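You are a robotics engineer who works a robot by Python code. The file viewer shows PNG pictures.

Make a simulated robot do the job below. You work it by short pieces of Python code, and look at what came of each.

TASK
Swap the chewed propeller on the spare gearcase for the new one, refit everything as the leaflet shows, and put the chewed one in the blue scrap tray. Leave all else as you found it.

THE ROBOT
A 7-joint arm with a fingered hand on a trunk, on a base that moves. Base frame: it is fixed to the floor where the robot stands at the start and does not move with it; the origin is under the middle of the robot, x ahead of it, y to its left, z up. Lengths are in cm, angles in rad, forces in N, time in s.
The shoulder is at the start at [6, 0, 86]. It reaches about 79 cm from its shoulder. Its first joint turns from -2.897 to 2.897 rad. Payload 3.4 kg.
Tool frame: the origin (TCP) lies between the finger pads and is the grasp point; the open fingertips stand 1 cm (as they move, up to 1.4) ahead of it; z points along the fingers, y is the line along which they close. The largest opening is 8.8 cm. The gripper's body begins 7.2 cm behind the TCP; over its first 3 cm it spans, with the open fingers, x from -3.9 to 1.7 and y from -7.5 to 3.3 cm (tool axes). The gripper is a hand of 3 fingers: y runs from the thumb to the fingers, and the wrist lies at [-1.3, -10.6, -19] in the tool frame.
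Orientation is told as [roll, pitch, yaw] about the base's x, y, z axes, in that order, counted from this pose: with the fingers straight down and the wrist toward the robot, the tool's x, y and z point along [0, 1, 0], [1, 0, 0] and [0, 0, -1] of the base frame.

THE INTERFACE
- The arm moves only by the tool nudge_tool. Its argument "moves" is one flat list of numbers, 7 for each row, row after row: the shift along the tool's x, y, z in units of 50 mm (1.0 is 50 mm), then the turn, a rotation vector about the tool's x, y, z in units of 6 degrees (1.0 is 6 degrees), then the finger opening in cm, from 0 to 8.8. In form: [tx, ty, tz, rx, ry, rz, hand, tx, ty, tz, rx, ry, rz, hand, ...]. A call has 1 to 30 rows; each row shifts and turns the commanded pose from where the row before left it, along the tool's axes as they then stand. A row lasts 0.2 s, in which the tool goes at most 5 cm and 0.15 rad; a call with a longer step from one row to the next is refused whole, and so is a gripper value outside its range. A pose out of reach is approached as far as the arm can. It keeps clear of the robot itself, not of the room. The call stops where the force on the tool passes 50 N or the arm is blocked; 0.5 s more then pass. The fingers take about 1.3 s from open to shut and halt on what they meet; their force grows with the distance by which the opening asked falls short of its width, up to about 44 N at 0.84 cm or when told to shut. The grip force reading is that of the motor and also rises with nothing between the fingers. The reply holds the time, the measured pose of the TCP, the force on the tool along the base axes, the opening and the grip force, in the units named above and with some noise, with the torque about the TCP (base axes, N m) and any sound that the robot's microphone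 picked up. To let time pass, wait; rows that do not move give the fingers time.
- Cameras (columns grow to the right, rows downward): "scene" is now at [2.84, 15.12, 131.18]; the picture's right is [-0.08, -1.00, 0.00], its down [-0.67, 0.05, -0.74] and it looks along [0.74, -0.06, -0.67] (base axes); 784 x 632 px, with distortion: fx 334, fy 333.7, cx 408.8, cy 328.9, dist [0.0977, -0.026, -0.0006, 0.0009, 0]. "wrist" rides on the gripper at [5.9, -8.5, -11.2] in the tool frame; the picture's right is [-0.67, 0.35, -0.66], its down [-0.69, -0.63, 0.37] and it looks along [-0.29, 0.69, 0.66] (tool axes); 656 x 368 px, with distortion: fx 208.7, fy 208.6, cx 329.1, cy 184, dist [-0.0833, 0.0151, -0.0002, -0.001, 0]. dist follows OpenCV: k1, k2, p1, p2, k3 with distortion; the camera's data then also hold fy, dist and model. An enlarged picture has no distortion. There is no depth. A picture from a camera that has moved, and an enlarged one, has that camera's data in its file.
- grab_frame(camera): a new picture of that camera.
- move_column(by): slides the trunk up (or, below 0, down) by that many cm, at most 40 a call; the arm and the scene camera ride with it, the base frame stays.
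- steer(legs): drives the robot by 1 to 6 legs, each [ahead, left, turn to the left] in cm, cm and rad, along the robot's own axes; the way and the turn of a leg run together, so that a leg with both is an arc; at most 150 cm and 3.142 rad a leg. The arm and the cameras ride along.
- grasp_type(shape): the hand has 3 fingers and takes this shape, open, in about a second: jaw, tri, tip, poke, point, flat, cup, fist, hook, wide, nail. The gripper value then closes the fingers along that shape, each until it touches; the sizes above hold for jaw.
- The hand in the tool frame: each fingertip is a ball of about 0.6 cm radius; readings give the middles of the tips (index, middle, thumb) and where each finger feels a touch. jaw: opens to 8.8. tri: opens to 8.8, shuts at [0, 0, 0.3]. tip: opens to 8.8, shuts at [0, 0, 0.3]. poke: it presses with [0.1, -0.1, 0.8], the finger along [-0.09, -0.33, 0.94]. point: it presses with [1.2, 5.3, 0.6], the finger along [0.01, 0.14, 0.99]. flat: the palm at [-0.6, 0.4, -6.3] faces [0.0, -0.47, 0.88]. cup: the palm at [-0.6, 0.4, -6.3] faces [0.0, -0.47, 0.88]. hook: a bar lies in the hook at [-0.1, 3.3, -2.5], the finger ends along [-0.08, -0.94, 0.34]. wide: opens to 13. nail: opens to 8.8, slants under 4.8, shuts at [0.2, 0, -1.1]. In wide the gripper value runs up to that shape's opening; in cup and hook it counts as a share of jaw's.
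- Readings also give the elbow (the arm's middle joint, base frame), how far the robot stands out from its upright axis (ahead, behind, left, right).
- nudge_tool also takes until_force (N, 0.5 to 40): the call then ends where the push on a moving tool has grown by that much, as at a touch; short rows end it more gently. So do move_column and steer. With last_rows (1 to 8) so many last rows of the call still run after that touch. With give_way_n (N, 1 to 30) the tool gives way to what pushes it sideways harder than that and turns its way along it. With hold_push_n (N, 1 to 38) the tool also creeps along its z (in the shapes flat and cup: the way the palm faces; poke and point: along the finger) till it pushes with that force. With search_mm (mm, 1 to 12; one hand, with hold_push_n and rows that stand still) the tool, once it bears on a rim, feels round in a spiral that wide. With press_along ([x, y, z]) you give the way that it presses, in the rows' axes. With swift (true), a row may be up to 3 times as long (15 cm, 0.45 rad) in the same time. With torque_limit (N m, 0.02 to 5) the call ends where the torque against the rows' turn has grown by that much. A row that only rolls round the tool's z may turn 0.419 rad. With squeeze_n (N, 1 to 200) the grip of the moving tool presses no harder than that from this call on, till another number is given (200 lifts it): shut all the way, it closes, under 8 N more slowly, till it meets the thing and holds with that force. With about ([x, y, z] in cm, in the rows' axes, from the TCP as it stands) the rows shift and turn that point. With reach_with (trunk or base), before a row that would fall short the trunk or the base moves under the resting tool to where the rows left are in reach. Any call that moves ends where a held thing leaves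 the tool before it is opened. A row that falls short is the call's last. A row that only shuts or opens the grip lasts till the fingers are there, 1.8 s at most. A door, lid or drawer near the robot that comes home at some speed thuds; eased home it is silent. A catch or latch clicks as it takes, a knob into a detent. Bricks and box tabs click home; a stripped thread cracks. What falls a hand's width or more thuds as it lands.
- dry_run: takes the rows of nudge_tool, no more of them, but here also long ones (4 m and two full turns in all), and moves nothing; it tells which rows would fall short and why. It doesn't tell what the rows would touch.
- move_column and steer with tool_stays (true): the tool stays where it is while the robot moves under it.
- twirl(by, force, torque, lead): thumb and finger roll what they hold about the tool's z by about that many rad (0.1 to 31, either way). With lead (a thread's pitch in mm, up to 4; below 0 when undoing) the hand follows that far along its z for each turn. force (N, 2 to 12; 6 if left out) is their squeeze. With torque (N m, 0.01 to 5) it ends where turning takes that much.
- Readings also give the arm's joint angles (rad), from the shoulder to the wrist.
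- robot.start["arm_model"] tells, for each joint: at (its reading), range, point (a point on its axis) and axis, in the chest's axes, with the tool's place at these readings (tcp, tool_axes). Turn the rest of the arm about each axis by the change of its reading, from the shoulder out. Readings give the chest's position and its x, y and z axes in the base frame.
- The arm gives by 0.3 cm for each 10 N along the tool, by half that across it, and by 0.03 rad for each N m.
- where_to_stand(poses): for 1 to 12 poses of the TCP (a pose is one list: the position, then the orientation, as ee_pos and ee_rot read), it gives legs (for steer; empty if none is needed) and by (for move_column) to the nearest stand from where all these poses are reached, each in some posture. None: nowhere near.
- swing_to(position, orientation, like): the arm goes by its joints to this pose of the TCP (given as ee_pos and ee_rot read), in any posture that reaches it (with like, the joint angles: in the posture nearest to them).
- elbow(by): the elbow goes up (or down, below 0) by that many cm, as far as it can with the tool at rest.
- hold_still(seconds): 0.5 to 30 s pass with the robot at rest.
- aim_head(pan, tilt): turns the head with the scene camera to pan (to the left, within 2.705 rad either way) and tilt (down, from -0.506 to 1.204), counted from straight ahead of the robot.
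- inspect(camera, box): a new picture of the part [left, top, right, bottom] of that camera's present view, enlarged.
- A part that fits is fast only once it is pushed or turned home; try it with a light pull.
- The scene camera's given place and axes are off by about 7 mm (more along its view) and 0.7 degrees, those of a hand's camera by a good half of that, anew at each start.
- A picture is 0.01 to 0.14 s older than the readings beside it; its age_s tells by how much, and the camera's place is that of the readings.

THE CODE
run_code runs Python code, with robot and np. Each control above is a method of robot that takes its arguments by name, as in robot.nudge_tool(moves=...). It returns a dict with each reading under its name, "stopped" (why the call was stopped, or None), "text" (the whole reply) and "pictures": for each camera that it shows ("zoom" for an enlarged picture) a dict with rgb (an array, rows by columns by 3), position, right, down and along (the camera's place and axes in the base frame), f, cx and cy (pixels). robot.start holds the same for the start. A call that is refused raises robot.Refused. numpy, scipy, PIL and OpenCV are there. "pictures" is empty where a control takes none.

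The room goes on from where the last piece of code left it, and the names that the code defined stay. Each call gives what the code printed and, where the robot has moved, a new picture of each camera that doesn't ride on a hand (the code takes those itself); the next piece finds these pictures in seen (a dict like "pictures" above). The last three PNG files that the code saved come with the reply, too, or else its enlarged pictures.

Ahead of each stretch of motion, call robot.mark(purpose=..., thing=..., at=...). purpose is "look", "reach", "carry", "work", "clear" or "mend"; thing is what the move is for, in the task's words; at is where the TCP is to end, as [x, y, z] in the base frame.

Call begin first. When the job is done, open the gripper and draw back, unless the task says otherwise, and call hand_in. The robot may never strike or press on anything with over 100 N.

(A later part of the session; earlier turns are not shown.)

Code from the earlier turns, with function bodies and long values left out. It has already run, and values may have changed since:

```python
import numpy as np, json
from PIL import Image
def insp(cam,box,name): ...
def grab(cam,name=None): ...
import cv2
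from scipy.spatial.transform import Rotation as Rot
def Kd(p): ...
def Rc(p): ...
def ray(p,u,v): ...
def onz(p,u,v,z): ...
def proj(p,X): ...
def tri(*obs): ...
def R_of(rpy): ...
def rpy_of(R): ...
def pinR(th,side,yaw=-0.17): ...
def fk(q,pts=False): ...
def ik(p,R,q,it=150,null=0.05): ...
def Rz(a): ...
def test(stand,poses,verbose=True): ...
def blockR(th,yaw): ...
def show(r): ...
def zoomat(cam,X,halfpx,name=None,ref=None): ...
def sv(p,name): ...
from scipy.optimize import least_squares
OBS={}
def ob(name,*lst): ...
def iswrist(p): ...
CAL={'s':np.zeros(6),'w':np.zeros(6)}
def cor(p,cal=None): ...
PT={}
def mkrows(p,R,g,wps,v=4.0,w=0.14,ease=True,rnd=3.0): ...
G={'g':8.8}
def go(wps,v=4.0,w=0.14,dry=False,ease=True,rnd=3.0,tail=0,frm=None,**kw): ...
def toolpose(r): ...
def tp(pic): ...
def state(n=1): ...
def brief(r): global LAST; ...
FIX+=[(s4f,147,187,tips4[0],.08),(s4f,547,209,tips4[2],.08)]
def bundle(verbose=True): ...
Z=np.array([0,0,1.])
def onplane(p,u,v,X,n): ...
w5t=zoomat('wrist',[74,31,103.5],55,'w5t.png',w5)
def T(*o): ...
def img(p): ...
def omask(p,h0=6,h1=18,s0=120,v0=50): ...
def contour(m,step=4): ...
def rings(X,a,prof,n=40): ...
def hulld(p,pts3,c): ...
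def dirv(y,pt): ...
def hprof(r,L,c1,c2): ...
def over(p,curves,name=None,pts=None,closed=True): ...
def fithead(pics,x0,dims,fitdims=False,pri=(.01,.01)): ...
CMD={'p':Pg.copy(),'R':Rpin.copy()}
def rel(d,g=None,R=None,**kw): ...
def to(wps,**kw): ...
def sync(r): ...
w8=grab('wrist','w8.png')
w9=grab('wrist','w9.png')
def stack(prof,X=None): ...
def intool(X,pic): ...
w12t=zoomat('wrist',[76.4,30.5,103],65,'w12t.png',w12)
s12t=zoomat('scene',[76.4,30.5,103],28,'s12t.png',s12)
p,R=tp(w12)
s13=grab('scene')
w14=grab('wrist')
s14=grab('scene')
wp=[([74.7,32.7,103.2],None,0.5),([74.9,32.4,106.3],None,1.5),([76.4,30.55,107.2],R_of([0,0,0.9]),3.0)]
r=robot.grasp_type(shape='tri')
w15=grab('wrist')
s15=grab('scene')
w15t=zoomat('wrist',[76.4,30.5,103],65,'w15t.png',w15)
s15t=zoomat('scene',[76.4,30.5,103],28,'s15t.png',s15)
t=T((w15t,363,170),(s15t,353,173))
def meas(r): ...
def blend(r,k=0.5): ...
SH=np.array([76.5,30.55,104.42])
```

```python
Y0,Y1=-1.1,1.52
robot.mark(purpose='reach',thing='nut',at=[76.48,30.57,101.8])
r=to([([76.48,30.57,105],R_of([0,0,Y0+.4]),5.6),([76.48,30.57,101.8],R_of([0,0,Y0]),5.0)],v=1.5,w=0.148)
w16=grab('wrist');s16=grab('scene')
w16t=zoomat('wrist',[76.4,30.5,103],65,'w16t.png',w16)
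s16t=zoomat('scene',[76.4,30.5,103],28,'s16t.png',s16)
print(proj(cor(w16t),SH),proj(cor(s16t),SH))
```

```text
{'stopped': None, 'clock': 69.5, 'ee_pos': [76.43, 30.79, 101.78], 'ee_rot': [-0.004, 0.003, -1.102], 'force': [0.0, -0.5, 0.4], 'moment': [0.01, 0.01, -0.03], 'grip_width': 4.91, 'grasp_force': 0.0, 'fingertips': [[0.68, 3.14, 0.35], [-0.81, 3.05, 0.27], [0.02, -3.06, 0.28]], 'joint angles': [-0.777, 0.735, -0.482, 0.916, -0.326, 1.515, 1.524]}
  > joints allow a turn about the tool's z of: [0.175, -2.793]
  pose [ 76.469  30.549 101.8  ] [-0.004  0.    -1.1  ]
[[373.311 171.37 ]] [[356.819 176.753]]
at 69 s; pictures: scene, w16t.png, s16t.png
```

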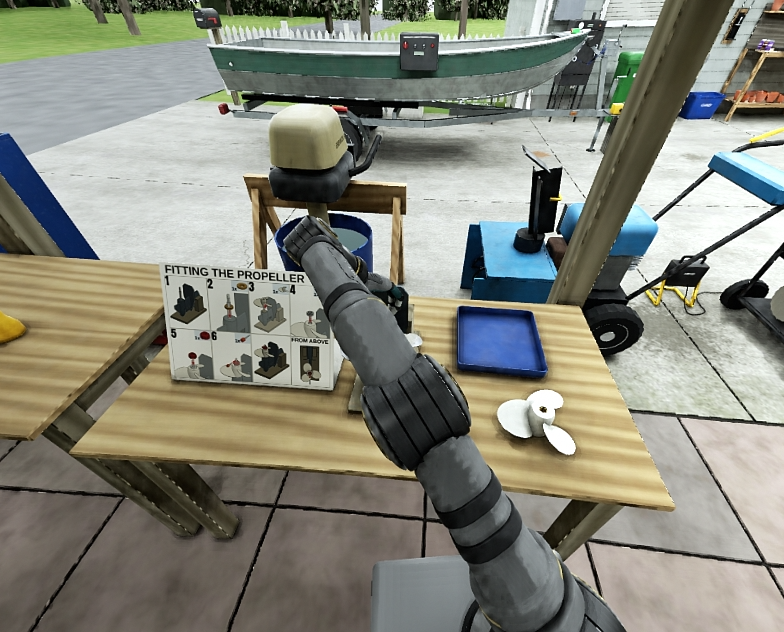

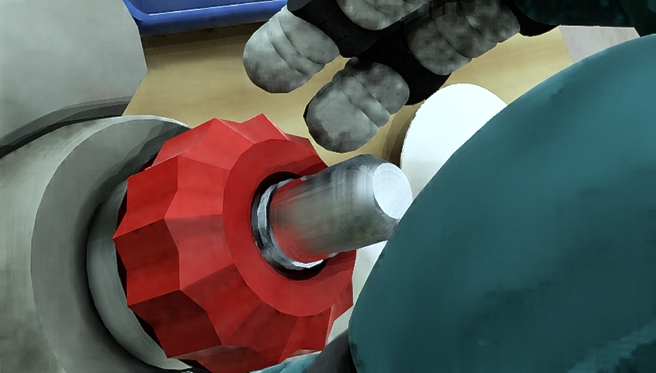

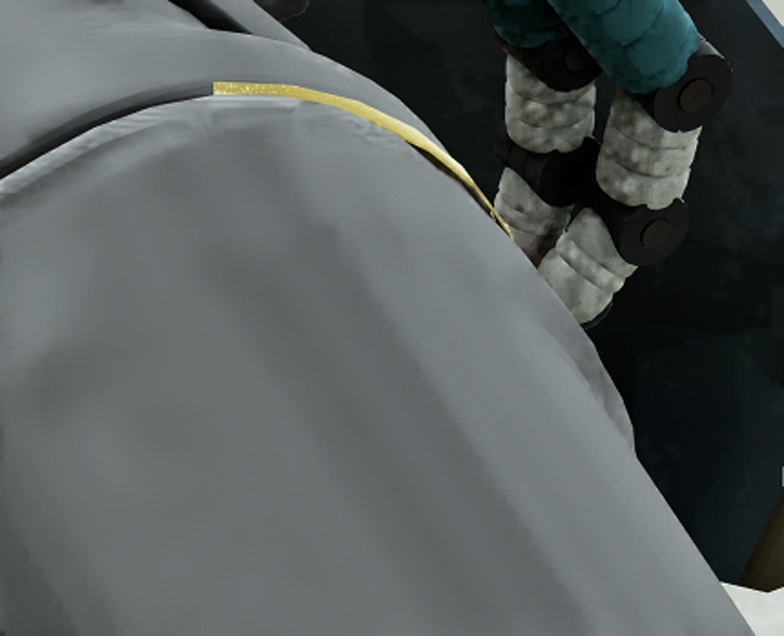

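```python
TFIX=[(w16t,277,62,[0.68,3.14,0.35]),(w16t,338,120,[-0.81,3.05,0.27]),(w12t,415,65,[-0.05,3.15,0.42]),(w5t,331,88,[-0.06,1.93,0.33])]
ob('top',(w12t,379,180),(s12t,354,174),(w15t,363,170),(w16t,392,190))
ob('hole',(w8,234,170.5),(w9,242.5,158.5))
FIX+=[(s12t,153,207,(p:=np.array([76.53,30.39,103.77]))+R_of([-.004,-.002,1.414])@[-0.05,3.15,0.42],.1),(s12t,597,234,p+R_of([-.004,-.002,1.414])@[-0.04,-3.25,0.31],.1)]
def bundle(verbose=True):
    names=list(OBS)
    X0=np.array([tri(*[(cor(p),u,v) for p,u,v in OBS[n]])[0] for n in names])
    keys=sorted({tuple(p['position']) for n in names for p,u,v in OBS[n] if iswrist(p)});n0=12+3*len(names)
    mk=lambda p,u,v:(p,Rc(p).T@ray(p,u,v)[1],Rc(p),'w' if iswrist(p) else 's')
    nrm={n:[mk(*o) for o in OBS[n]] for n in names}
    fx=[mk(p,u,v)+(np.array(X),sg) for p,u,v,X,sg in FIX]+[mk(p,u,v)+(tp(p)[0]+tp(p)[1]@np.array(X),.08) for p,u,v,X in TFIX]
    def res(x,det=False):
        Rs={'s':Rot.from_rotvec(x[3:6]).as_matrix(),'w':Rot.from_rotvec(x[9:12]).as_matrix()};ts={'s':x[:3],'w':x[6:9]}
        out=[x[:3]/[.4,.4,.7],x[3:6]/.008,x[6:9]/[.25,.25,.4],x[9:12]/.005,x[n0:]/.08];D={}
        def er(p,w,R,k,X):
            c=Rs[k].T@(R.T@(X-p['position'])-ts[k]);d=np.linalg.norm(c);return (c/d-w)*d,d
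        for i,n in enumerate(names):
            X=x[12+3*i:15+3*i]
            for p,w,R,k in nrm[n]:
                dX=0
                if k=='w': j=n0+3*keys.index(tuple(p['position']));dX=x[j:j+3]
                e,d=er(p,w,R,k,X-dX);out.append(e/np.hypot(.02,d*.0006));D.setdefault(n,[]).append(round(float(np.linalg.norm(e)),2))
        for p,w,R,k,X,sg in fx:
            e,d=er(p,w,R,k,X);out.append(e/sg);D.setdefault('fix',[]).append(round(float(np.linalg.norm(e)),2))
        return D if det else np.concatenate(out)
    s=least_squares(res,np.r_[CAL['s'],CAL['w'],X0.ravel(),np.zeros(3*len(keys))],loss='soft_l1',f_scale=2)
    CAL['s']=s.x[:6];CAL['w']=s.x[6:12];D=res(s.x,True)
    sd=np.sqrt(np.diag(np.linalg.inv(s.jac.T@s.jac)))
    for i,n in enumerate(names):
        PT[n]=s.x[12+3*i:15+3*i]
        if verbose: print(n,PT[n],sd[12+3*i:15+3*i].round(2),D[n])
    print(CAL,sd[:12],D.get('fix'))
    for j,k in enumerate(keys): print(np.array(k),s.x[n0+3*j:n0+3*j+3])
bundle()
X=onplane(w16t,392,190,PT['top'],Z);print(X,intool(X,w16))
```

```text
hole [61.541 14.753 76.707] [0.06 0.05 0.08] [0.01, 0.03, 0.03, 0.02, 0.0, 0.02, 0.01, 0.0, 0.0]
bore [65.44  -5.617 81.137] [0.09 0.05 0.11] [0.03, 0.02, 0.01, 0.02, 0.02]
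top [ 76.326  30.615 104.588] [0.05 0.04 0.06] [0.04, 0.02, 0.02, 0.02, 0.0, 0.01, 0.01, 0.02, 0.01, 0.0]
head [ 72.481  31.228 103.528] [0.07 0.04 0.08] [0.03, 0.06, 0.04, 0.02, 0.0, 0.03]
cavL [ 88.638  32.078 100.613] [0.24 0.05 0.14] [0.03, 0.03, 0.02]
cavR [ 87.544  25.183 100.637] [0.22 0.05 0.14] [0.01, 0.03, 0.04]
bFR [59.247 13.072 76.656] [0.08 0.05 0.1 ] [0.06, 0.05, 0.03, 0.07, 0.06]
bFL [59.903 17.037 76.63 ] [0.06 0.05 0.09] [0.06, 0.03, 0.03, 0.05, 0.06, 0.01]
bBR [63.173 12.451 76.773] [0.09 0.05 0.11] [0.02, 0.03, 0.01, 0.02]
bBL [63.852 16.415 76.687] [0.07 0.05 0.09] [0.02, 0.03, 0.0, 0.05, 0.02]
plFR [69.219 23.682 75.708] [0.07 0.05 0.09] [0.09, 0.04, 0.05, 0.03]
{'s': array([ 0.295,  0.105, -0.431, -0.01 ,  0.002, -0.014]), 'w': array([ 0.166, -0.309,  0.455, -0.002,  0.006, -0.   ])} [0.096 0.088 0.093 0.001 0.001 0.001 0.042 0.048 0.108 0.002 0.002 0.001] [0.05, 0.05, 0.14, 0.06, 0.1, 0.06, 0.1, 0.01]
[ 23.62 -12.17 128.94] [ 0.044 -0.005 -0.014]
[ 44.88   1.51 143.83] [-0.029  0.032  0.02 ]
[61.18  7.58 86.12] [0.031 0.009 0.007]
[61.19  7.42 87.83] [-0.033 -0.023 -0.015]
[ 62.91  24.4  114.87] [ 0.005 -0.066 -0.028]
[ 65.68  23.74 120.22] [ 0.062  0.02  -0.009]
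[ 66.7   27.41 118.33] [-0.024 -0.077 -0.031]
[ 69.42  22.88 114.9 ] [-0.043  0.122  0.04 ]
[ 77.88  40.79 112.96] [-0.015 -0.009  0.014]
[ 76.345  30.643 104.588] [-0.079 -0.141 -2.787]
at 69 s; pictures: none, as the robot has not moved
```

```python
SH=PT['top'].copy()
def rowsF(rows): return [float(x) for q in rows for x in q]
U6=np.radians(6)
def act(rows,**kw):
    r=robot.nudge_tool(moves=rowsF(rows),**kw);G['g']=rows[-1][6]
    for q in rows:
        CMD['p']=CMD['p']+CMD['R']@np.array(q[:3])*5;CMD['R']=CMD['R']@Rot.from_rotvec(np.array(q[3:6])*U6).as_matrix()
    brief(r)
    if r['stopped']: CMD['p'],CMD['R']=meas(r)
    return r
def roll(a,g,step=.2):
    n=int(np.ceil(abs(a)/step))+1;w=np.ones(n);w[0]=w[-1]=.5
    return [[0,0,0,0,0,a*x/w.sum()/U6,g] for x in w]
robot.mark(purpose='work',thing='nut',at=[76.33,30.61,101.8])
r=act([[-.08/5,-.14/5,0,0,0,0,4.4],[0,0,0,0,0,0,0]],squeeze_n=25)
r=act(roll(-(Y1-Y0),0),torque_limit=1.5)
w17=grab('wrist');s17=grab('scene')
w17t=zoomat('wrist',[76.4,30.5,103],65,'w17t.png',w17)
s17t=zoomat('scene',[76.4,30.5,103],28,'s17t.png',s17)
```

```text
{'stopped': None, 'clock': 71.3, 'ee_pos': [76.32, 30.87, 101.9], 'ee_rot': [-0.004, 0.003, -1.102], 'force': [1.2, 2.3, -0.2], 'moment': [0.02, -0.01, 0.03], 'grip_width': 2.21, 'grasp_force': 25.3, 'fingertips': [[0.82, 1.79, 0.29], [-0.79, 1.87, 0.25], [0.12, -1.83, 0.25]], 'joint angles': [-0.782, 0.731, -0.482, 0.922, -0.328, 1.515, 1.527]}
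  > touch: [[0.62, 1.49, 0.32], [-0.78, 1.6, 0.3], [-0.02, -1.48, 0.22]]
  > joints allow a turn about the tool's z of: [0.349, -2.793]
  pose [ 76.394  30.823 101.901] [-0.004  0.001 -1.102]
{'stopped': None, 'clock': 74.8, 'ee_pos': [76.11, 30.68, 101.86], 'ee_rot': [0.001, 0.0, 1.522], 'force': [-7.1, -0.6, 0.6], 'moment': [0.01, -0.04, -0.01], 'grip_width': 2.16, 'grasp_force': 25.0, 'fingertips': [[0.91, 1.67, 0.31], [-0.64, 1.96, 0.29], [0.12, -1.83, 0.25]], 'joint angles': [0.007, 0.691, 0.253, 0.941, 0.475, 1.389, -1.4]}
  > touch: [[0.68, 1.4, 0.26], [-0.6, 1.58, 0.31], [-0.05, -1.47, 0.21]]
  > joints allow a turn about the tool's z of: [2.967, -0.175]
  pose [ 76.075  30.555 101.994] [-0.001  0.     1.521]
at 75 s; pictures: scene, w17t.png, s17t.png
```

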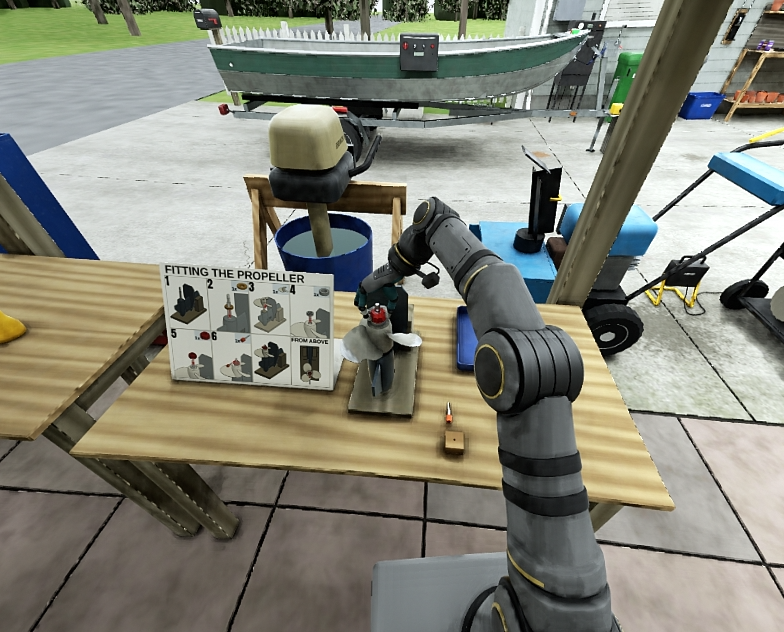

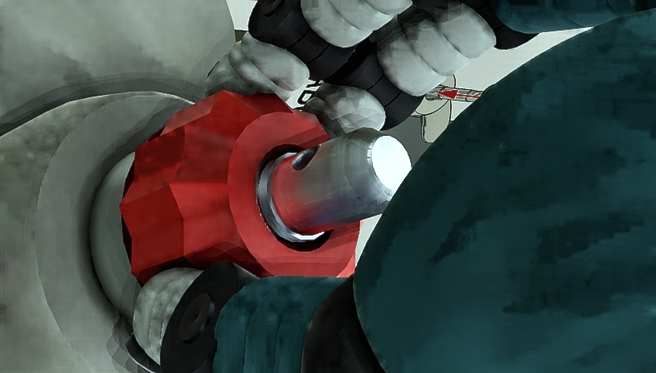

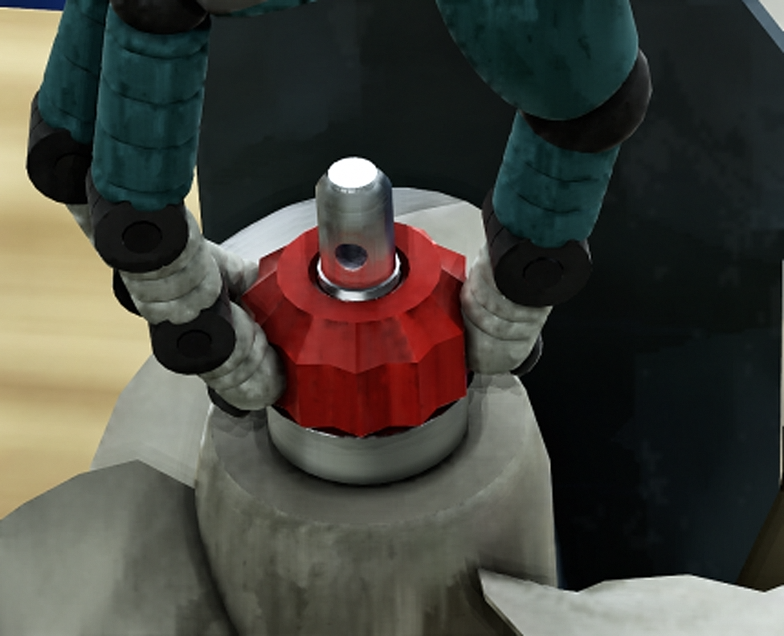

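```python
X=onplane(w17t,393,163,SH,Z);print(X,intool(X,w17))
a=img(s15t)[140:500,220:500];b=img(s17t)[140:500,220:500]
Image.fromarray(cv2.resize(np.hstack([a,b]),None,fx=2,fy=2,interpolation=cv2.INTER_CUBIC)).save('a.png')
def redtop(p):
    im=img(p).astype(int);m=(im[...,0]>1.7*im[...,1])&(im[...,0]>60)
    return m
for p in (s12t,s15t,s17t):
    m=redtop(p);g=img(p).min(2)
    ys,xs=np.nonzero(g[140:200,320:390]>235)
    print(xs.mean()+320,ys.mean()+140,[300+np.argmax(m[300:,x]) for x in (350,360,370)],np.mean([300+np.nonzero(m[300:470,x])[0].max() for x in range(320,410)]))
print(CMD)
```

```text
[ 76.277  30.68  104.588] [-0.199  0.134 -2.594]
360.9440298507463 170.3320895522388 [np.int64(308), np.int64(308), np.int64(306)] 434.35555555555555
353.086285195277 173.3623978201635 [np.int64(307), np.int64(307), np.int64(305)] 433.6666666666667
352.17052826691383 172.44949026876736 [np.int64(301), np.int64(301), np.int64(301)] 428.64444444444445
{'p': array([ 76.345,  30.658, 101.8  ]), 'R': array([[-0.999,  0.051,  0.   ],
       [ 0.051,  0.999,  0.   ],
       [ 0.   ,  0.   , -1.   ]])}
at 75 s; pictures: a.png
```

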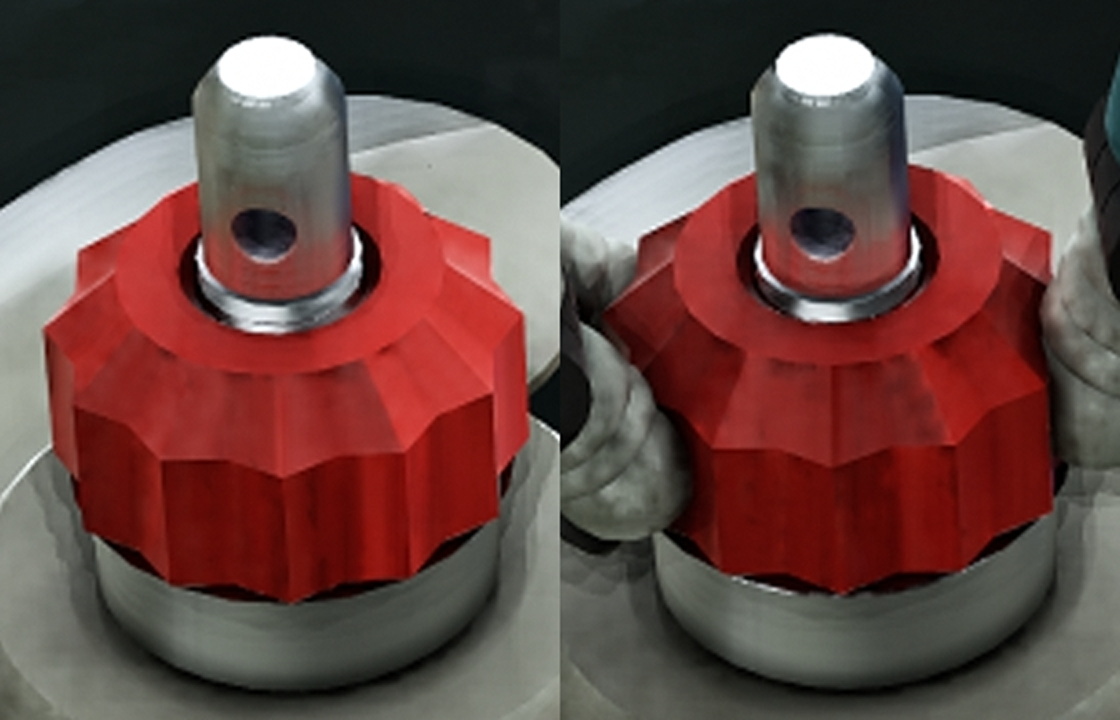

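```python
def act(rows,quiet=False,**kw):
    r=robot.nudge_tool(moves=rowsF(rows),**kw);G['g']=rows[-1][6];c=np.array(kw.get('about',[0,0,0]),float)
    for q in rows:
        pc=CMD['p']+CMD['R']@(c+np.array(q[:3])*5);CMD['R']=CMD['R']@Rot.from_rotvec(np.array(q[3:6])*U6).as_matrix();CMD['p']=pc-CMD['R']@c
    if quiet:
        print(r['clock'],r['stopped'],r['ee_pos'],r['ee_rot'],'F',r['force'],r.get('mean force'),'M',r['moment'],r['grip_width'],[l for l in r['text'].split('\n') if 'heard' in l or 'short' in l])
    else: brief(r)
    if r['stopped']: CMD['p'],CMD['R']=meas(r)
    return r
def nutpic(name=None):
    s=grab('scene');z=zoomat('scene',[76.4,30.5,103],28,name,s)
    m=redtop(z)
    return z,np.mean([250+np.nonzero(m[250:470,x])[0].max() for x in range(320,410)])
ST=Y1-Y0
def undo_cycle(dz,dx=0,sq=18):
    rows=[[0,0,0,0,0,0,4.8],[dx/5,0,dz/5,0,0,0,4.8]]+roll(ST,4.8,.34)+[[0,0,0,0,0,0,0]]+roll(-ST,0,.27)+[[0,0,-.18/5,0,0,0,0]]
    return act(rows,quiet=True,about=[-.08,0,0],squeeze_n=sq)
r=undo_cycle(-.08,.15)
z,b=nutpic('a.png');print(b)
```

```text
83.0 None [76.24, 30.82, 102.01] [0.004, -0.003, 1.522] F [2.8, 0.7, -2.5] None M [0.0, -0.03, 0.01] 2.3 []
427.1111111111111
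at 83 s; pictures: scene, a.png
```

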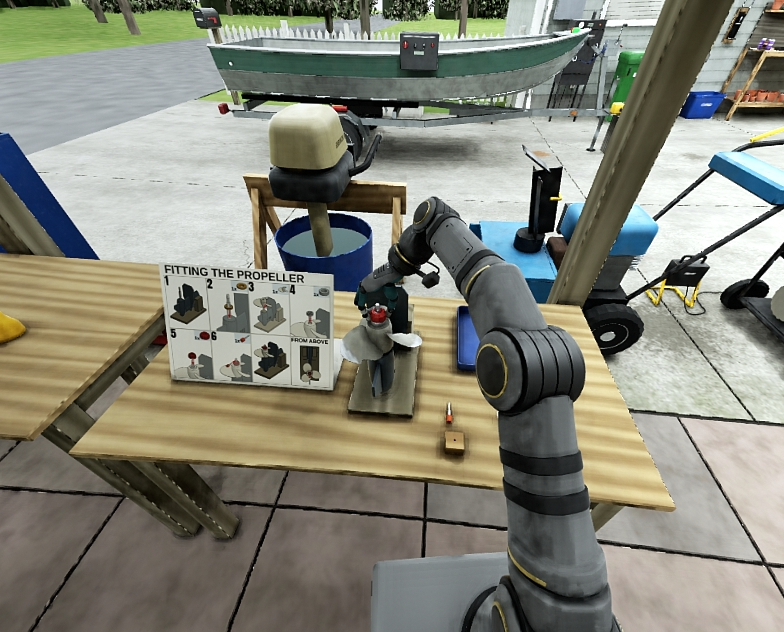

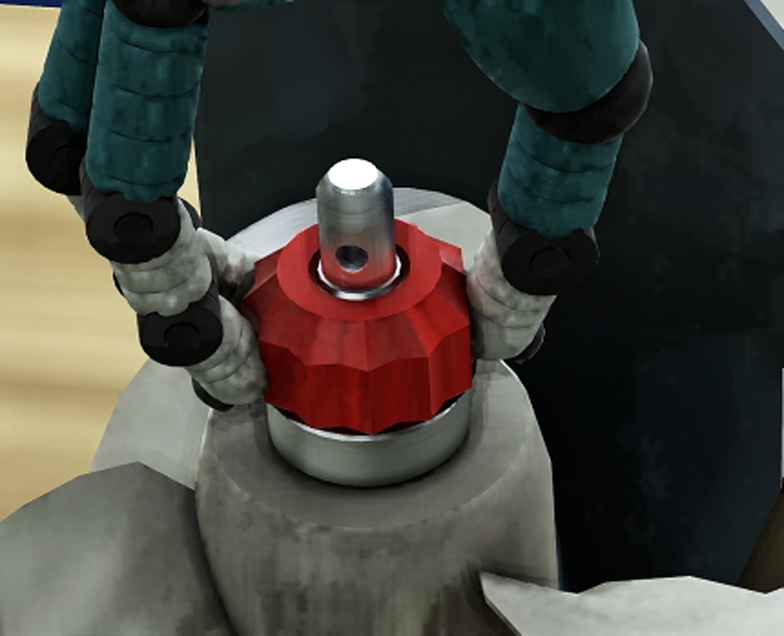

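```python
def nutrise(name=None):
    z,b=nutpic(name);g=img(z).min(2);ys,xs=np.nonzero(g[140:200,320:390]>235)
    return z,260.3-(b-(ys.mean()+140 if len(ys) else 173.5))
NS=2;prev=7.2
for i in range(5):
    r=undo_cycle(.115);NS+=1
    z,b=nutrise('a.png');print(NS,round(b,1))
    if r['stopped'] or r['force'][2]>-1.0 or b-prev>7 or b-prev<1: break
    prev=b
```

```text
90.7 None [76.3, 30.79, 102.08] [-0.001, -0.004, 1.522] F [-1.8, -1.1, -2.4] None M [-0.01, -0.06, -0.02] 2.11 []
3 11.2
98.6 None [76.19, 30.7, 102.02] [0.0, -0.004, 1.522] F [-3.9, -0.4, -1.8] None M [0.04, 0.01, -0.03] 2.49 []
4 15.1
106.8 None [76.21, 30.87, 102.27] [0.002, -0.004, 1.52] F [3.5, -0.7, -2.0] None M [0.02, -0.01, -0.03] 2.3 []
5 18.2
114.9 None [76.11, 30.78, 102.11] [0.005, -0.002, 1.522] F [-2.9, -1.2, -3.0] None M [0.01, 0.01, -0.06] 2.26 []
6 22.3
122.9 None [76.05, 30.81, 102.34] [-0.002, 0.001, 1.522] F [-4.0, 0.8, -2.2] None M [0.0, 0.02, -0.02] 2.3 []
7 26.3
at 123 s; pictures: scene, a.png
```

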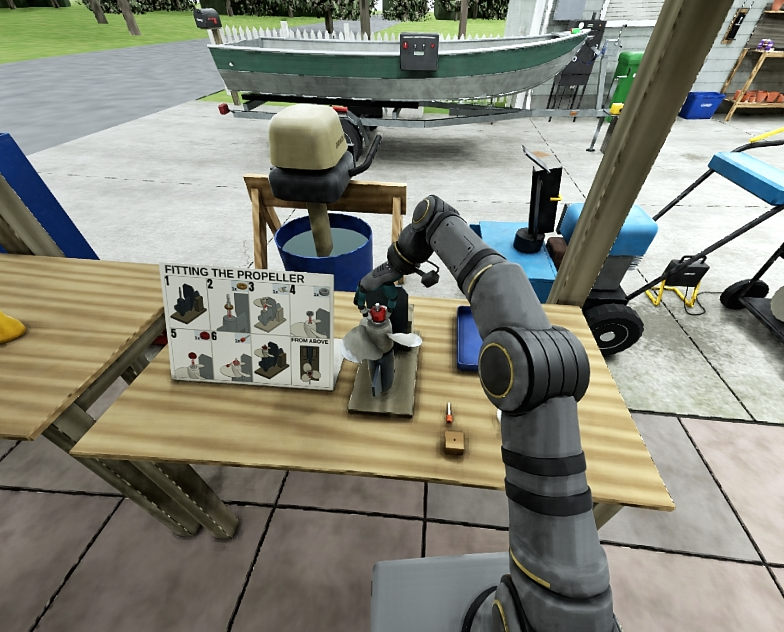

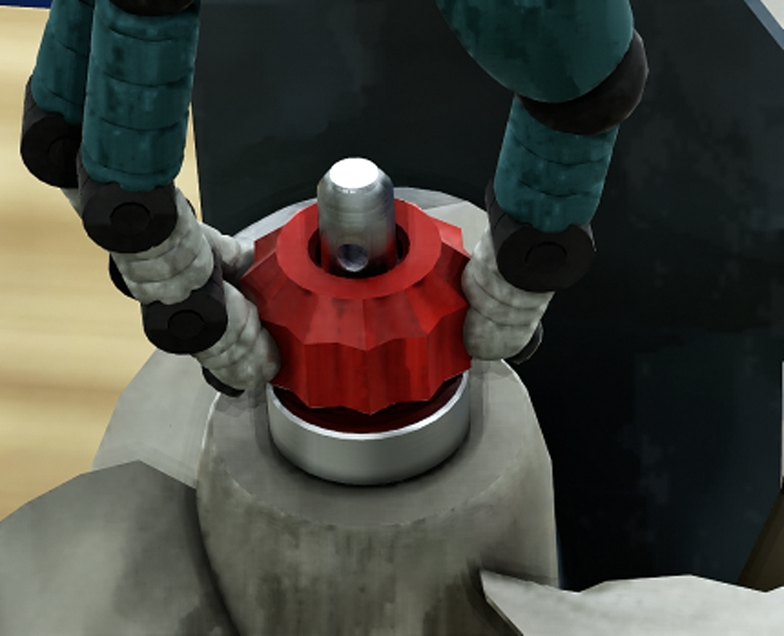

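```python
def nutrise(name=None):
    s=grab('scene');z=zoomat('scene',[76.4,30.5,103],28,name,s)
    im=img(z).astype(int);m=(im[...,0]>1.7*im[...,1])&(im[...,0]>50)
    top=np.mean([100+np.argmax(m[100:400,x]) for x in list(range(295,312))+list(range(398,415))])
    return z,top
z,prev=nutrise();print(prev)
for i in range(6):
    r=undo_cycle(.107);NS+=1
    z,b=nutrise('a.png');print(NS,round(prev-b,1))
    if r['stopped'] or r['force'][2]>-1.0 or prev-b>7 or prev-b<1: break
    prev=b
```

```text
206.02941176470588
131.5 None [76.2, 30.84, 102.39] [0.0, -0.001, 1.527] F [2.4, -0.3, -2.2] None M [0.03, -0.02, 0.0] 2.45 []
8 2.8
139.2 None [76.19, 30.86, 102.43] [0.0, -0.003, 1.527] F [-2.4, 0.2, -2.5] None M [-0.04, 0.01, 0.0] 2.26 []
9 5.5
147.3 None [76.21, 30.62, 102.64] [0.001, 0.001, 1.523] F [-0.9, 0.8, -0.4] None M [0.01, 0.0, 0.0] 2.21 []
10 12.2
at 147 s; pictures: scene, a.png
```

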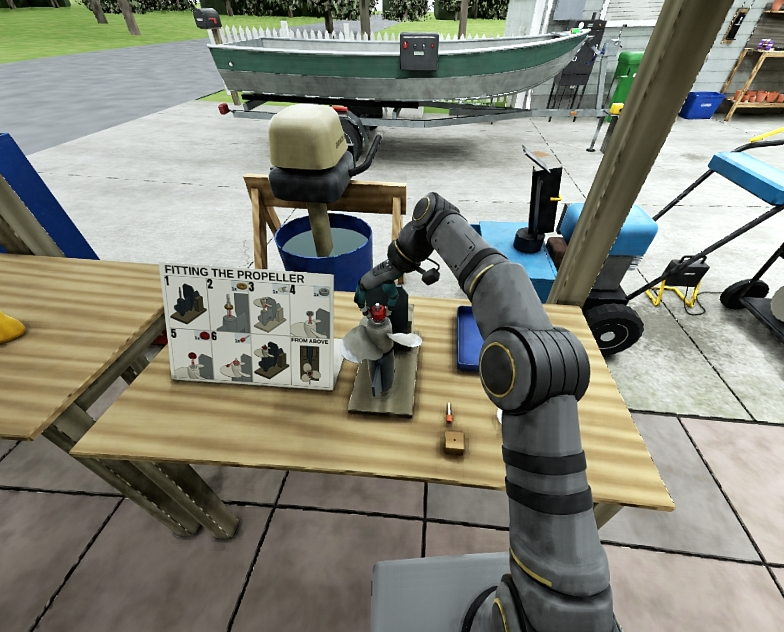

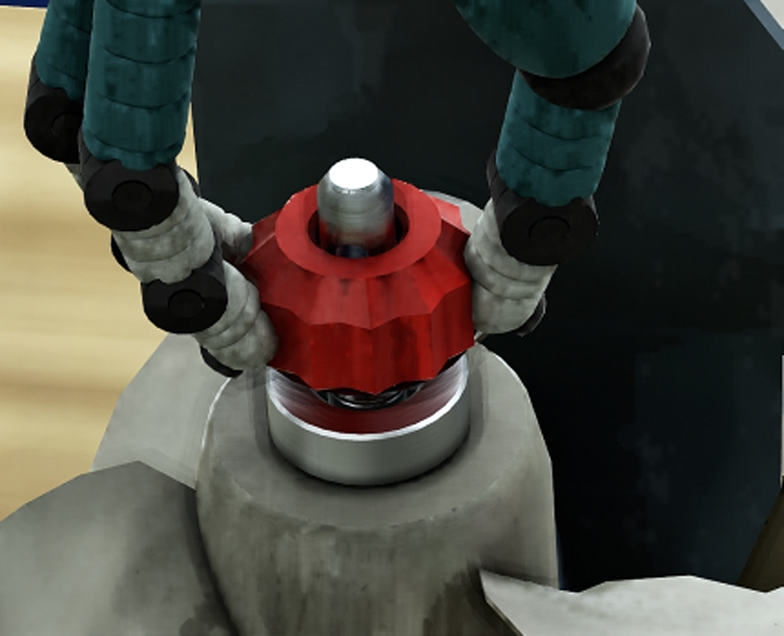

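```python
CMD['p']=np.array([76.2,30.73,102.6]);CMD['R']=R_of([0,-0.001,1.523])
NUT_FREE=CMD['p'].copy();Rn=R_of([0,0,1.52])
w18=grab('wrist');w18t=zoomat('wrist',[76.4,30.5,103],65,None,w18);s18t=z
robot.mark(purpose='carry',thing='nut',at=[76,7,75.0])
r=to([([76.2,30.73,106.4],)],v=0.8,until_force=6)
if not r['stopped']:
    w19=grab('wrist');w19t=zoomat('wrist',[76.4,30.5,105],65,'w19t.png',w19)
    s19=grab('scene');s19t=zoomat('scene',[76.4,30.5,103],28,'s19t.png',s19)
    r=to([([76.2,27,107.5],),([76,10,104],),([76,7,92],),([76,7,76.3],)])
    r=to([([76,7,74.4],)],v=0.3,until_force=2.5,ease=False)
    w20=grab('wrist','w20.png')
```

```text
{'stopped': None, 'clock': 149.8, 'ee_pos': [76.39, 30.78, 106.4], 'ee_rot': [0.001, 0.001, 1.523], 'force': [0.1, 0.1, -0.6], 'moment': [-0.03, 0.02, 0.01], 'grip_width': 2.23, 'grasp_force': 18.0, 'fingertips': [[0.82, 1.63, 0.32], [-0.85, 1.75, 0.39], [-0.02, -2.06, 0.27]], 'joint angles': [0.026, 0.756, 0.377, 0.7, 0.361, 1.534, -1.274]}
  > touch: [[0.57, 1.4, 0.28], [-0.86, 1.48, 0.49], [-0.11, -1.62, 0.2]]
  > joints allow a turn about the tool's z of: [2.618, 0.0]
  pose [ 76.408  30.724 106.514] [0.001 0.001 1.524]
{'stopped': None, 'clock': 153.7, 'ee_pos': [75.97, 6.9, 76.38], 'ee_rot': [0.003, 0.001, 1.523], 'force': [-0.1, -0.4, 0.1], 'moment': [-0.05, 0.02, 0.01], 'grip_width': 2.34, 'grasp_force': 18.2, 'fingertips': [[0.65, 1.6, 0.23], [-0.71, 1.74, 0.31], [-0.02, -2.06, 0.27]], 'joint angles': [0.51, 1.129, 0.319, 1.051, 0.349, 1.208, -2.028]}
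  > touch: [[0.49, 1.32, 0.29], [-0.61, 1.55, 0.28], [-0.12, -1.57, 0.16]]
  > joints allow a turn about the tool's z of: [4.014, -0.524]
  pose [75.927  6.713 76.455] [0.001 0.002 1.524]
{'stopped': "stopped in row 7: the force on the tool changed by as much as was asked; the commanded pose now lies on the row's line, as far along as the tool got", 'clock': 155.8, 'ee_pos': [75.97, 7.03, 74.96], 'ee_rot': [0.001, 0.001, 1.523], 'force': [0.0, 0.0, -0.2], 'moment': [0.03, 0.0, 0.0], 'grip_width': 2.34, 'grasp_force': 18.3, 'fingertips': [[0.64, 1.65, 0.28], [-0.71, 1.74, 0.31], [0.1, -2.04, 0.25]], 'joint angles': [0.508, 1.157, 0.319, 1.045, 0.346, 1.189, -2.039]}
  > touch: [[0.42, 1.34, 0.25], [-0.6, 1.54, 0.37], [-0.03, -1.61, 0.13]]
  > joints allow a turn about the tool's z of: [4.014, -0.524]
  > stopped in row 7: the force on the tool changed by as much as was asked; the commanded pose now lies on the row's line, as far along as the tool got
  pose [75.97   6.816 75.115] [-0.     0.002  1.524]
at 156 s; pictures: scene, w19t.png, s19t.png, w20.png
```

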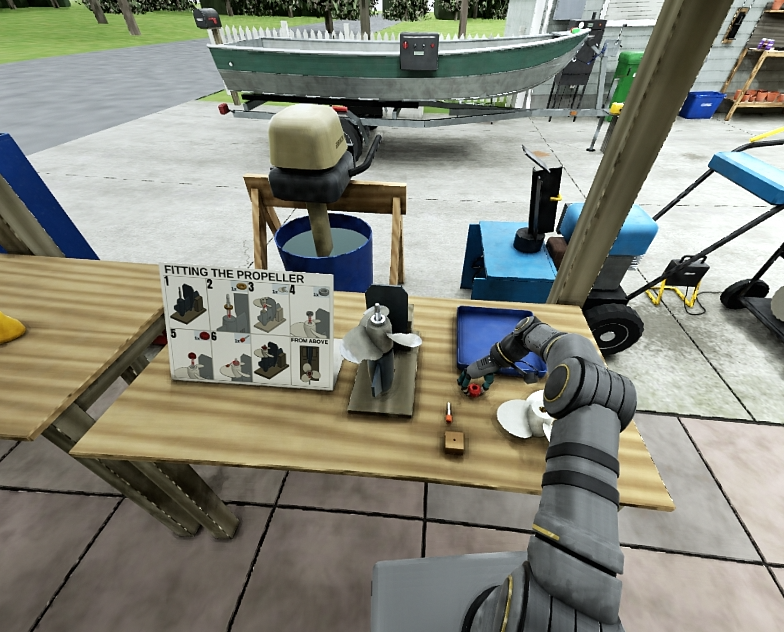

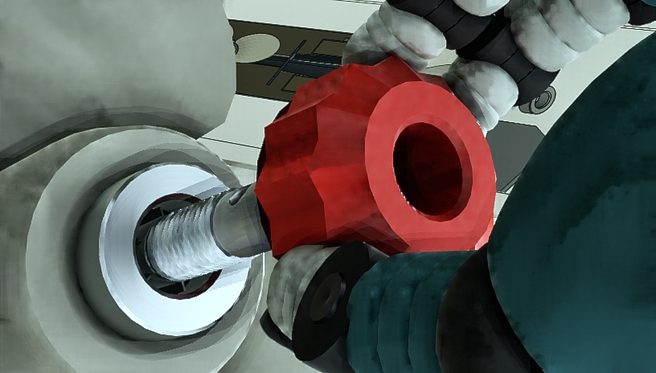

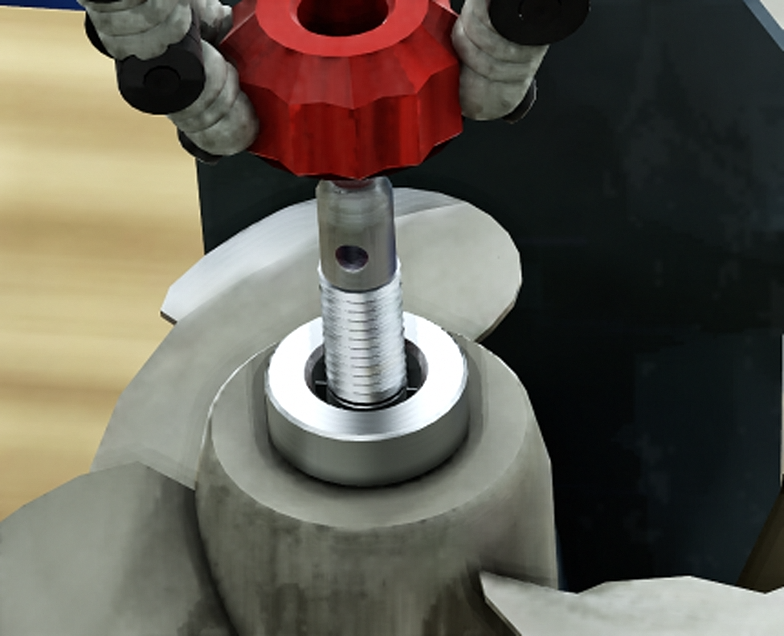

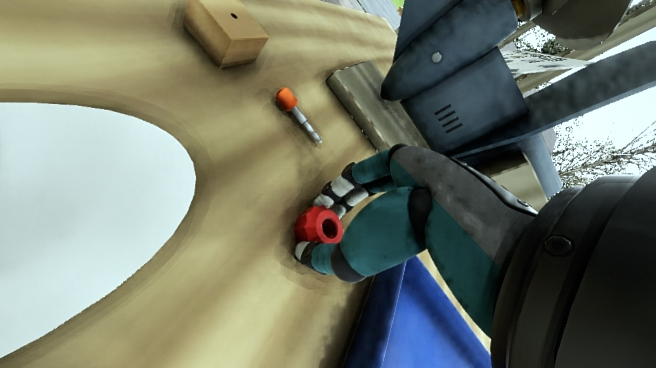

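```python
NUT_TAB=np.array([75.97,6.92,75.04]);CMD['p']=NUT_TAB.copy();CMD['R']=Rn.copy()
robot.mark(purpose='clear',thing='nut',at=[76,7,80])
r=act([[0,0,0,0,0,0,4.8]],quiet=True)
w21=grab('wrist');w21t=zoomat('wrist',NUT_TAB,60,'w21t.png',w21)
robot.mark(purpose='reach',thing='spacer',at=[76.22,30.62,101.0])
r=to([([76,7,90],),([76,11,104],),([76.2,26,108.5],),([76.22,30.62,108],),([76.22,30.62,102.2],None,4.4)],rnd=2.2)
w22=grab('wrist');s22=grab('scene')
w22t=zoomat('wrist',[76.4,30.5,102],65,'w22t.png',w22)
s22t=zoomat('scene',[76.4,30.5,103],28,'s22t.png',s22)
print(proj(cor(w22t),SH))
```

```text
157.4 None [75.74, 6.99, 74.96] [0.001, 0.0, 1.523] F [-0.1, 0.5, 0.6] [0.06, 0.17, 0.03] M [-0.01, -0.02, -0.01] 4.83 []
{'stopped': None, 'clock': 161.1, 'ee_pos': [76.19, 30.66, 102.24], 'ee_rot': [0.001, 0.001, 1.523], 'force': [-0.1, 0.5, 0.0], 'moment': [-0.01, 0.01, 0.01], 'grip_width': 4.27, 'grasp_force': 0.1, 'fingertips': [[0.65, 2.76, 0.42], [-0.76, 2.82, 0.47], [0.08, -2.82, 0.16]], 'joint angles': [0.094, 0.716, 0.435, 0.923, 0.347, 1.381, -1.346]}
  > joints allow a turn about the tool's z of: [2.967, -0.175]
  pose [ 76.365  30.631 102.276] [0.001 0.001 1.524]
[[437.976 150.696]]
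at 161 s; pictures: scene, w21t.png, w22t.png, s22t.png
```

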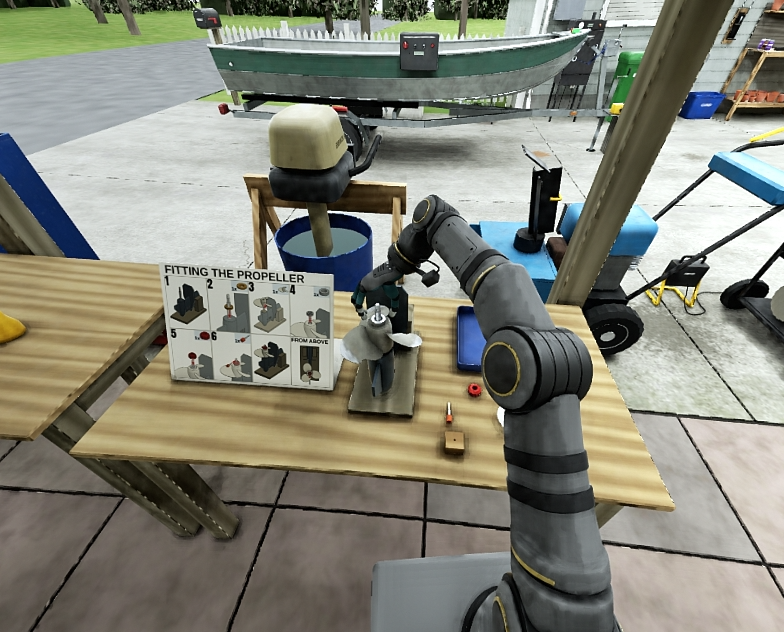

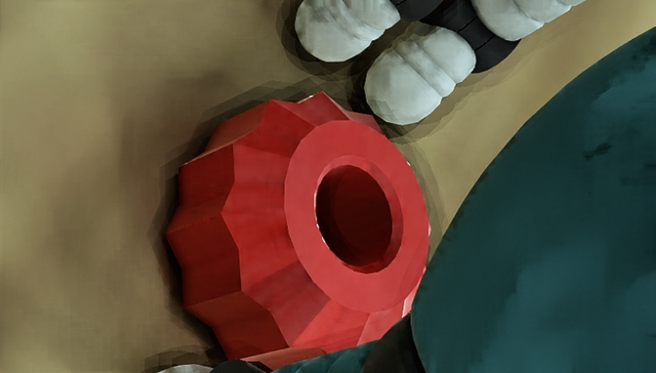

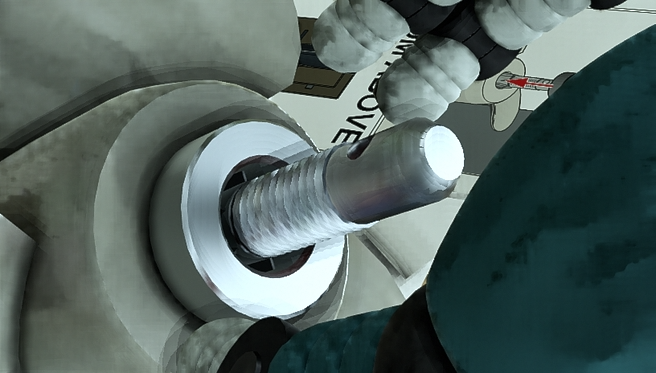

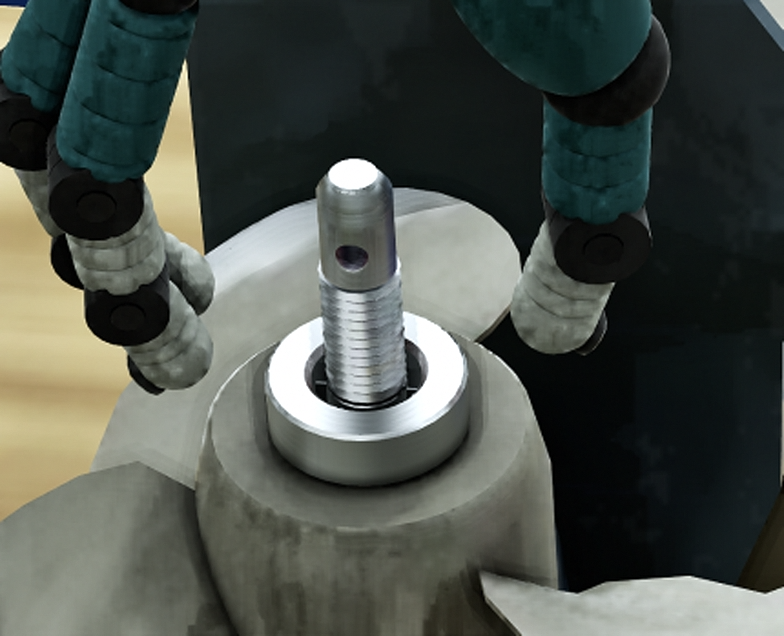

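```python
prof=[(104.59,.32),(100.85,1.42),(100.85,.9),(99.95,1.5),(99.95,2.3)]
over(s22t,stack(prof),'a.png');over(w22t,stack(prof),'b.png')
w22z=zoomat('wrist',[76.33,30.6,100.6],28,'c.png',w22)
```

```text
at 161 s; pictures: a.png, b.png, c.png
```

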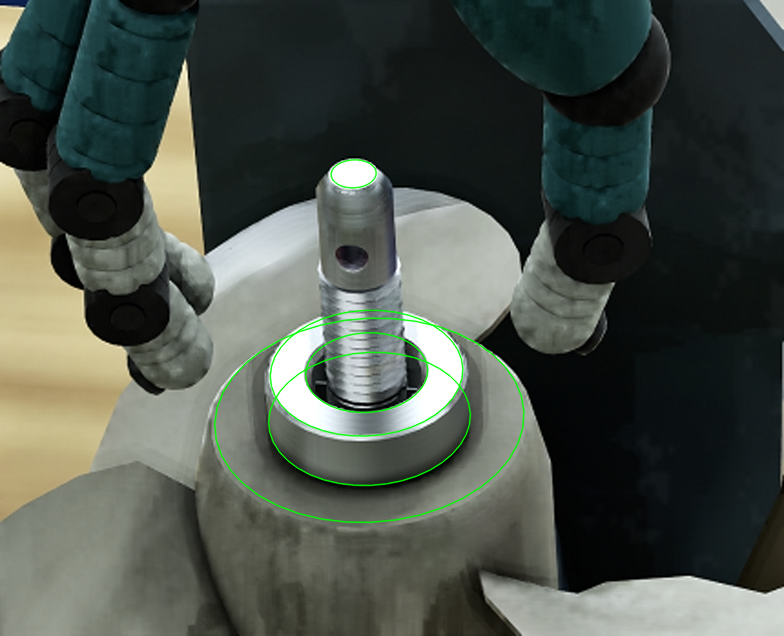

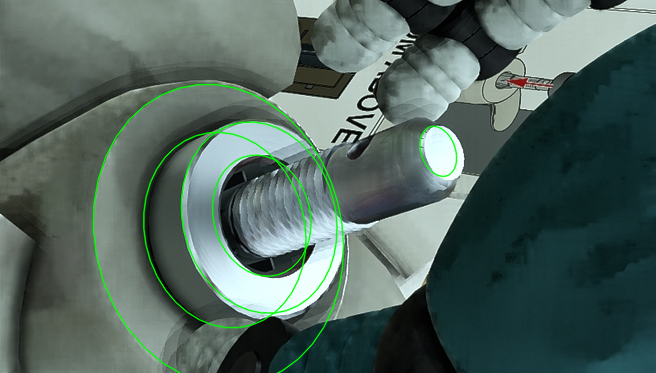

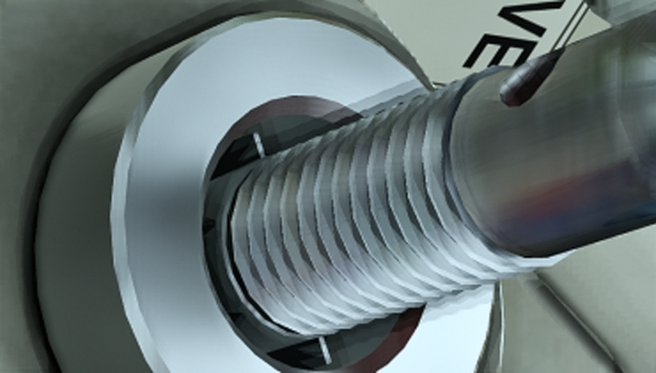

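```python
r=to([([76.22,30.62,100.88],None,4.0)],v=0.45,until_force=3,ease=False)
robot.mark(purpose='carry',thing='spacer',at=[79.5,14,75.0])
r=act([[0,0,0,0,0,0,0]],squeeze_n=10)
SP_HOME=CMD['p'].copy()
w23=grab('wrist');w23t=zoomat('wrist',[76.4,30.5,102],65,'w23t.png',w23)
r=rel([0,0,5.6],v=1.2,until_force=6)
w24=grab('wrist');s24=grab('scene')
w24t=zoomat('wrist',[76.4,30.5,103.5],65,'w24t.png',w24)
s24t=zoomat('scene',[76.4,30.5,103],28,'s24t.png',s24)
```

```text
{'stopped': None, 'clock': 162.5, 'ee_pos': [76.07, 30.71, 100.93], 'ee_rot': [0.001, 0.001, 1.523], 'force': [0.8, -0.1, -0.1], 'moment': [0.01, 0.0, 0.01], 'grip_width': 3.89, 'grasp_force': 0.1, 'fingertips': [[0.73, 2.55, 0.38], [-0.8, 2.58, 0.39], [-0.05, -2.66, 0.16]], 'joint angles': [0.106, 0.707, 0.436, 0.984, 0.353, 1.339, -1.37]}
  > joints allow a turn about the tool's z of: [2.967, -0.349]
  pose [ 76.196  30.565 100.87 ] [-0.001  0.001  1.524]
{'stopped': None, 'clock': 164.5, 'ee_pos': [76.06, 30.75, 100.93], 'ee_rot': [0.001, 0.001, 1.523], 'force': [0.0, 1.5, 0.1], 'moment': [0.0, -0.03, -0.01], 'grip_width': 2.27, 'grasp_force': 10.3, 'fingertips': [[0.81, 1.58, 0.4], [-0.75, 1.75, 0.34], [0.02, -1.95, 0.18]], 'joint angles': [0.106, 0.707, 0.436, 0.984, 0.353, 1.339, -1.37]}
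  > mean force: [0.03, 0.82, 0.06]
  > touch: [[0.56, 1.3, 0.44], [-0.48, 1.36, 0.36], [-0.05, -1.56, 0.15]]
  > joints allow a turn about the tool's z of: [2.967, -0.349]
  pose [ 76.183  30.595 100.869] [-0.001  0.001  1.524]
{'stopped': None, 'clock': 167.4, 'ee_pos': [76.46, 30.82, 106.4], 'ee_rot': [0.001, 0.001, 1.523], 'force': [0.0, 0.2, 0.0], 'moment': [-0.02, -0.01, 0.01], 'grip_width': 2.32, 'grasp_force': 6.5, 'fingertips': [[0.84, 1.51, 0.4], [-0.75, 1.75, 0.34], [0.07, -1.97, 0.23]], 'joint angles': [0.047, 0.759, 0.428, 0.709, 0.325, 1.525, -1.265]}
  > touch: [[0.47, 1.24, 0.42], [-0.57, 1.39, 0.31], [-0.14, -1.44, 0.22]]
  > joints allow a turn about the tool's z of: [2.618, 0.0]
  pose [ 76.139  30.62  106.37 ] [0.001 0.003 1.526]
at 167 s; pictures: scene, w23t.png, w24t.png, s24t.png
```

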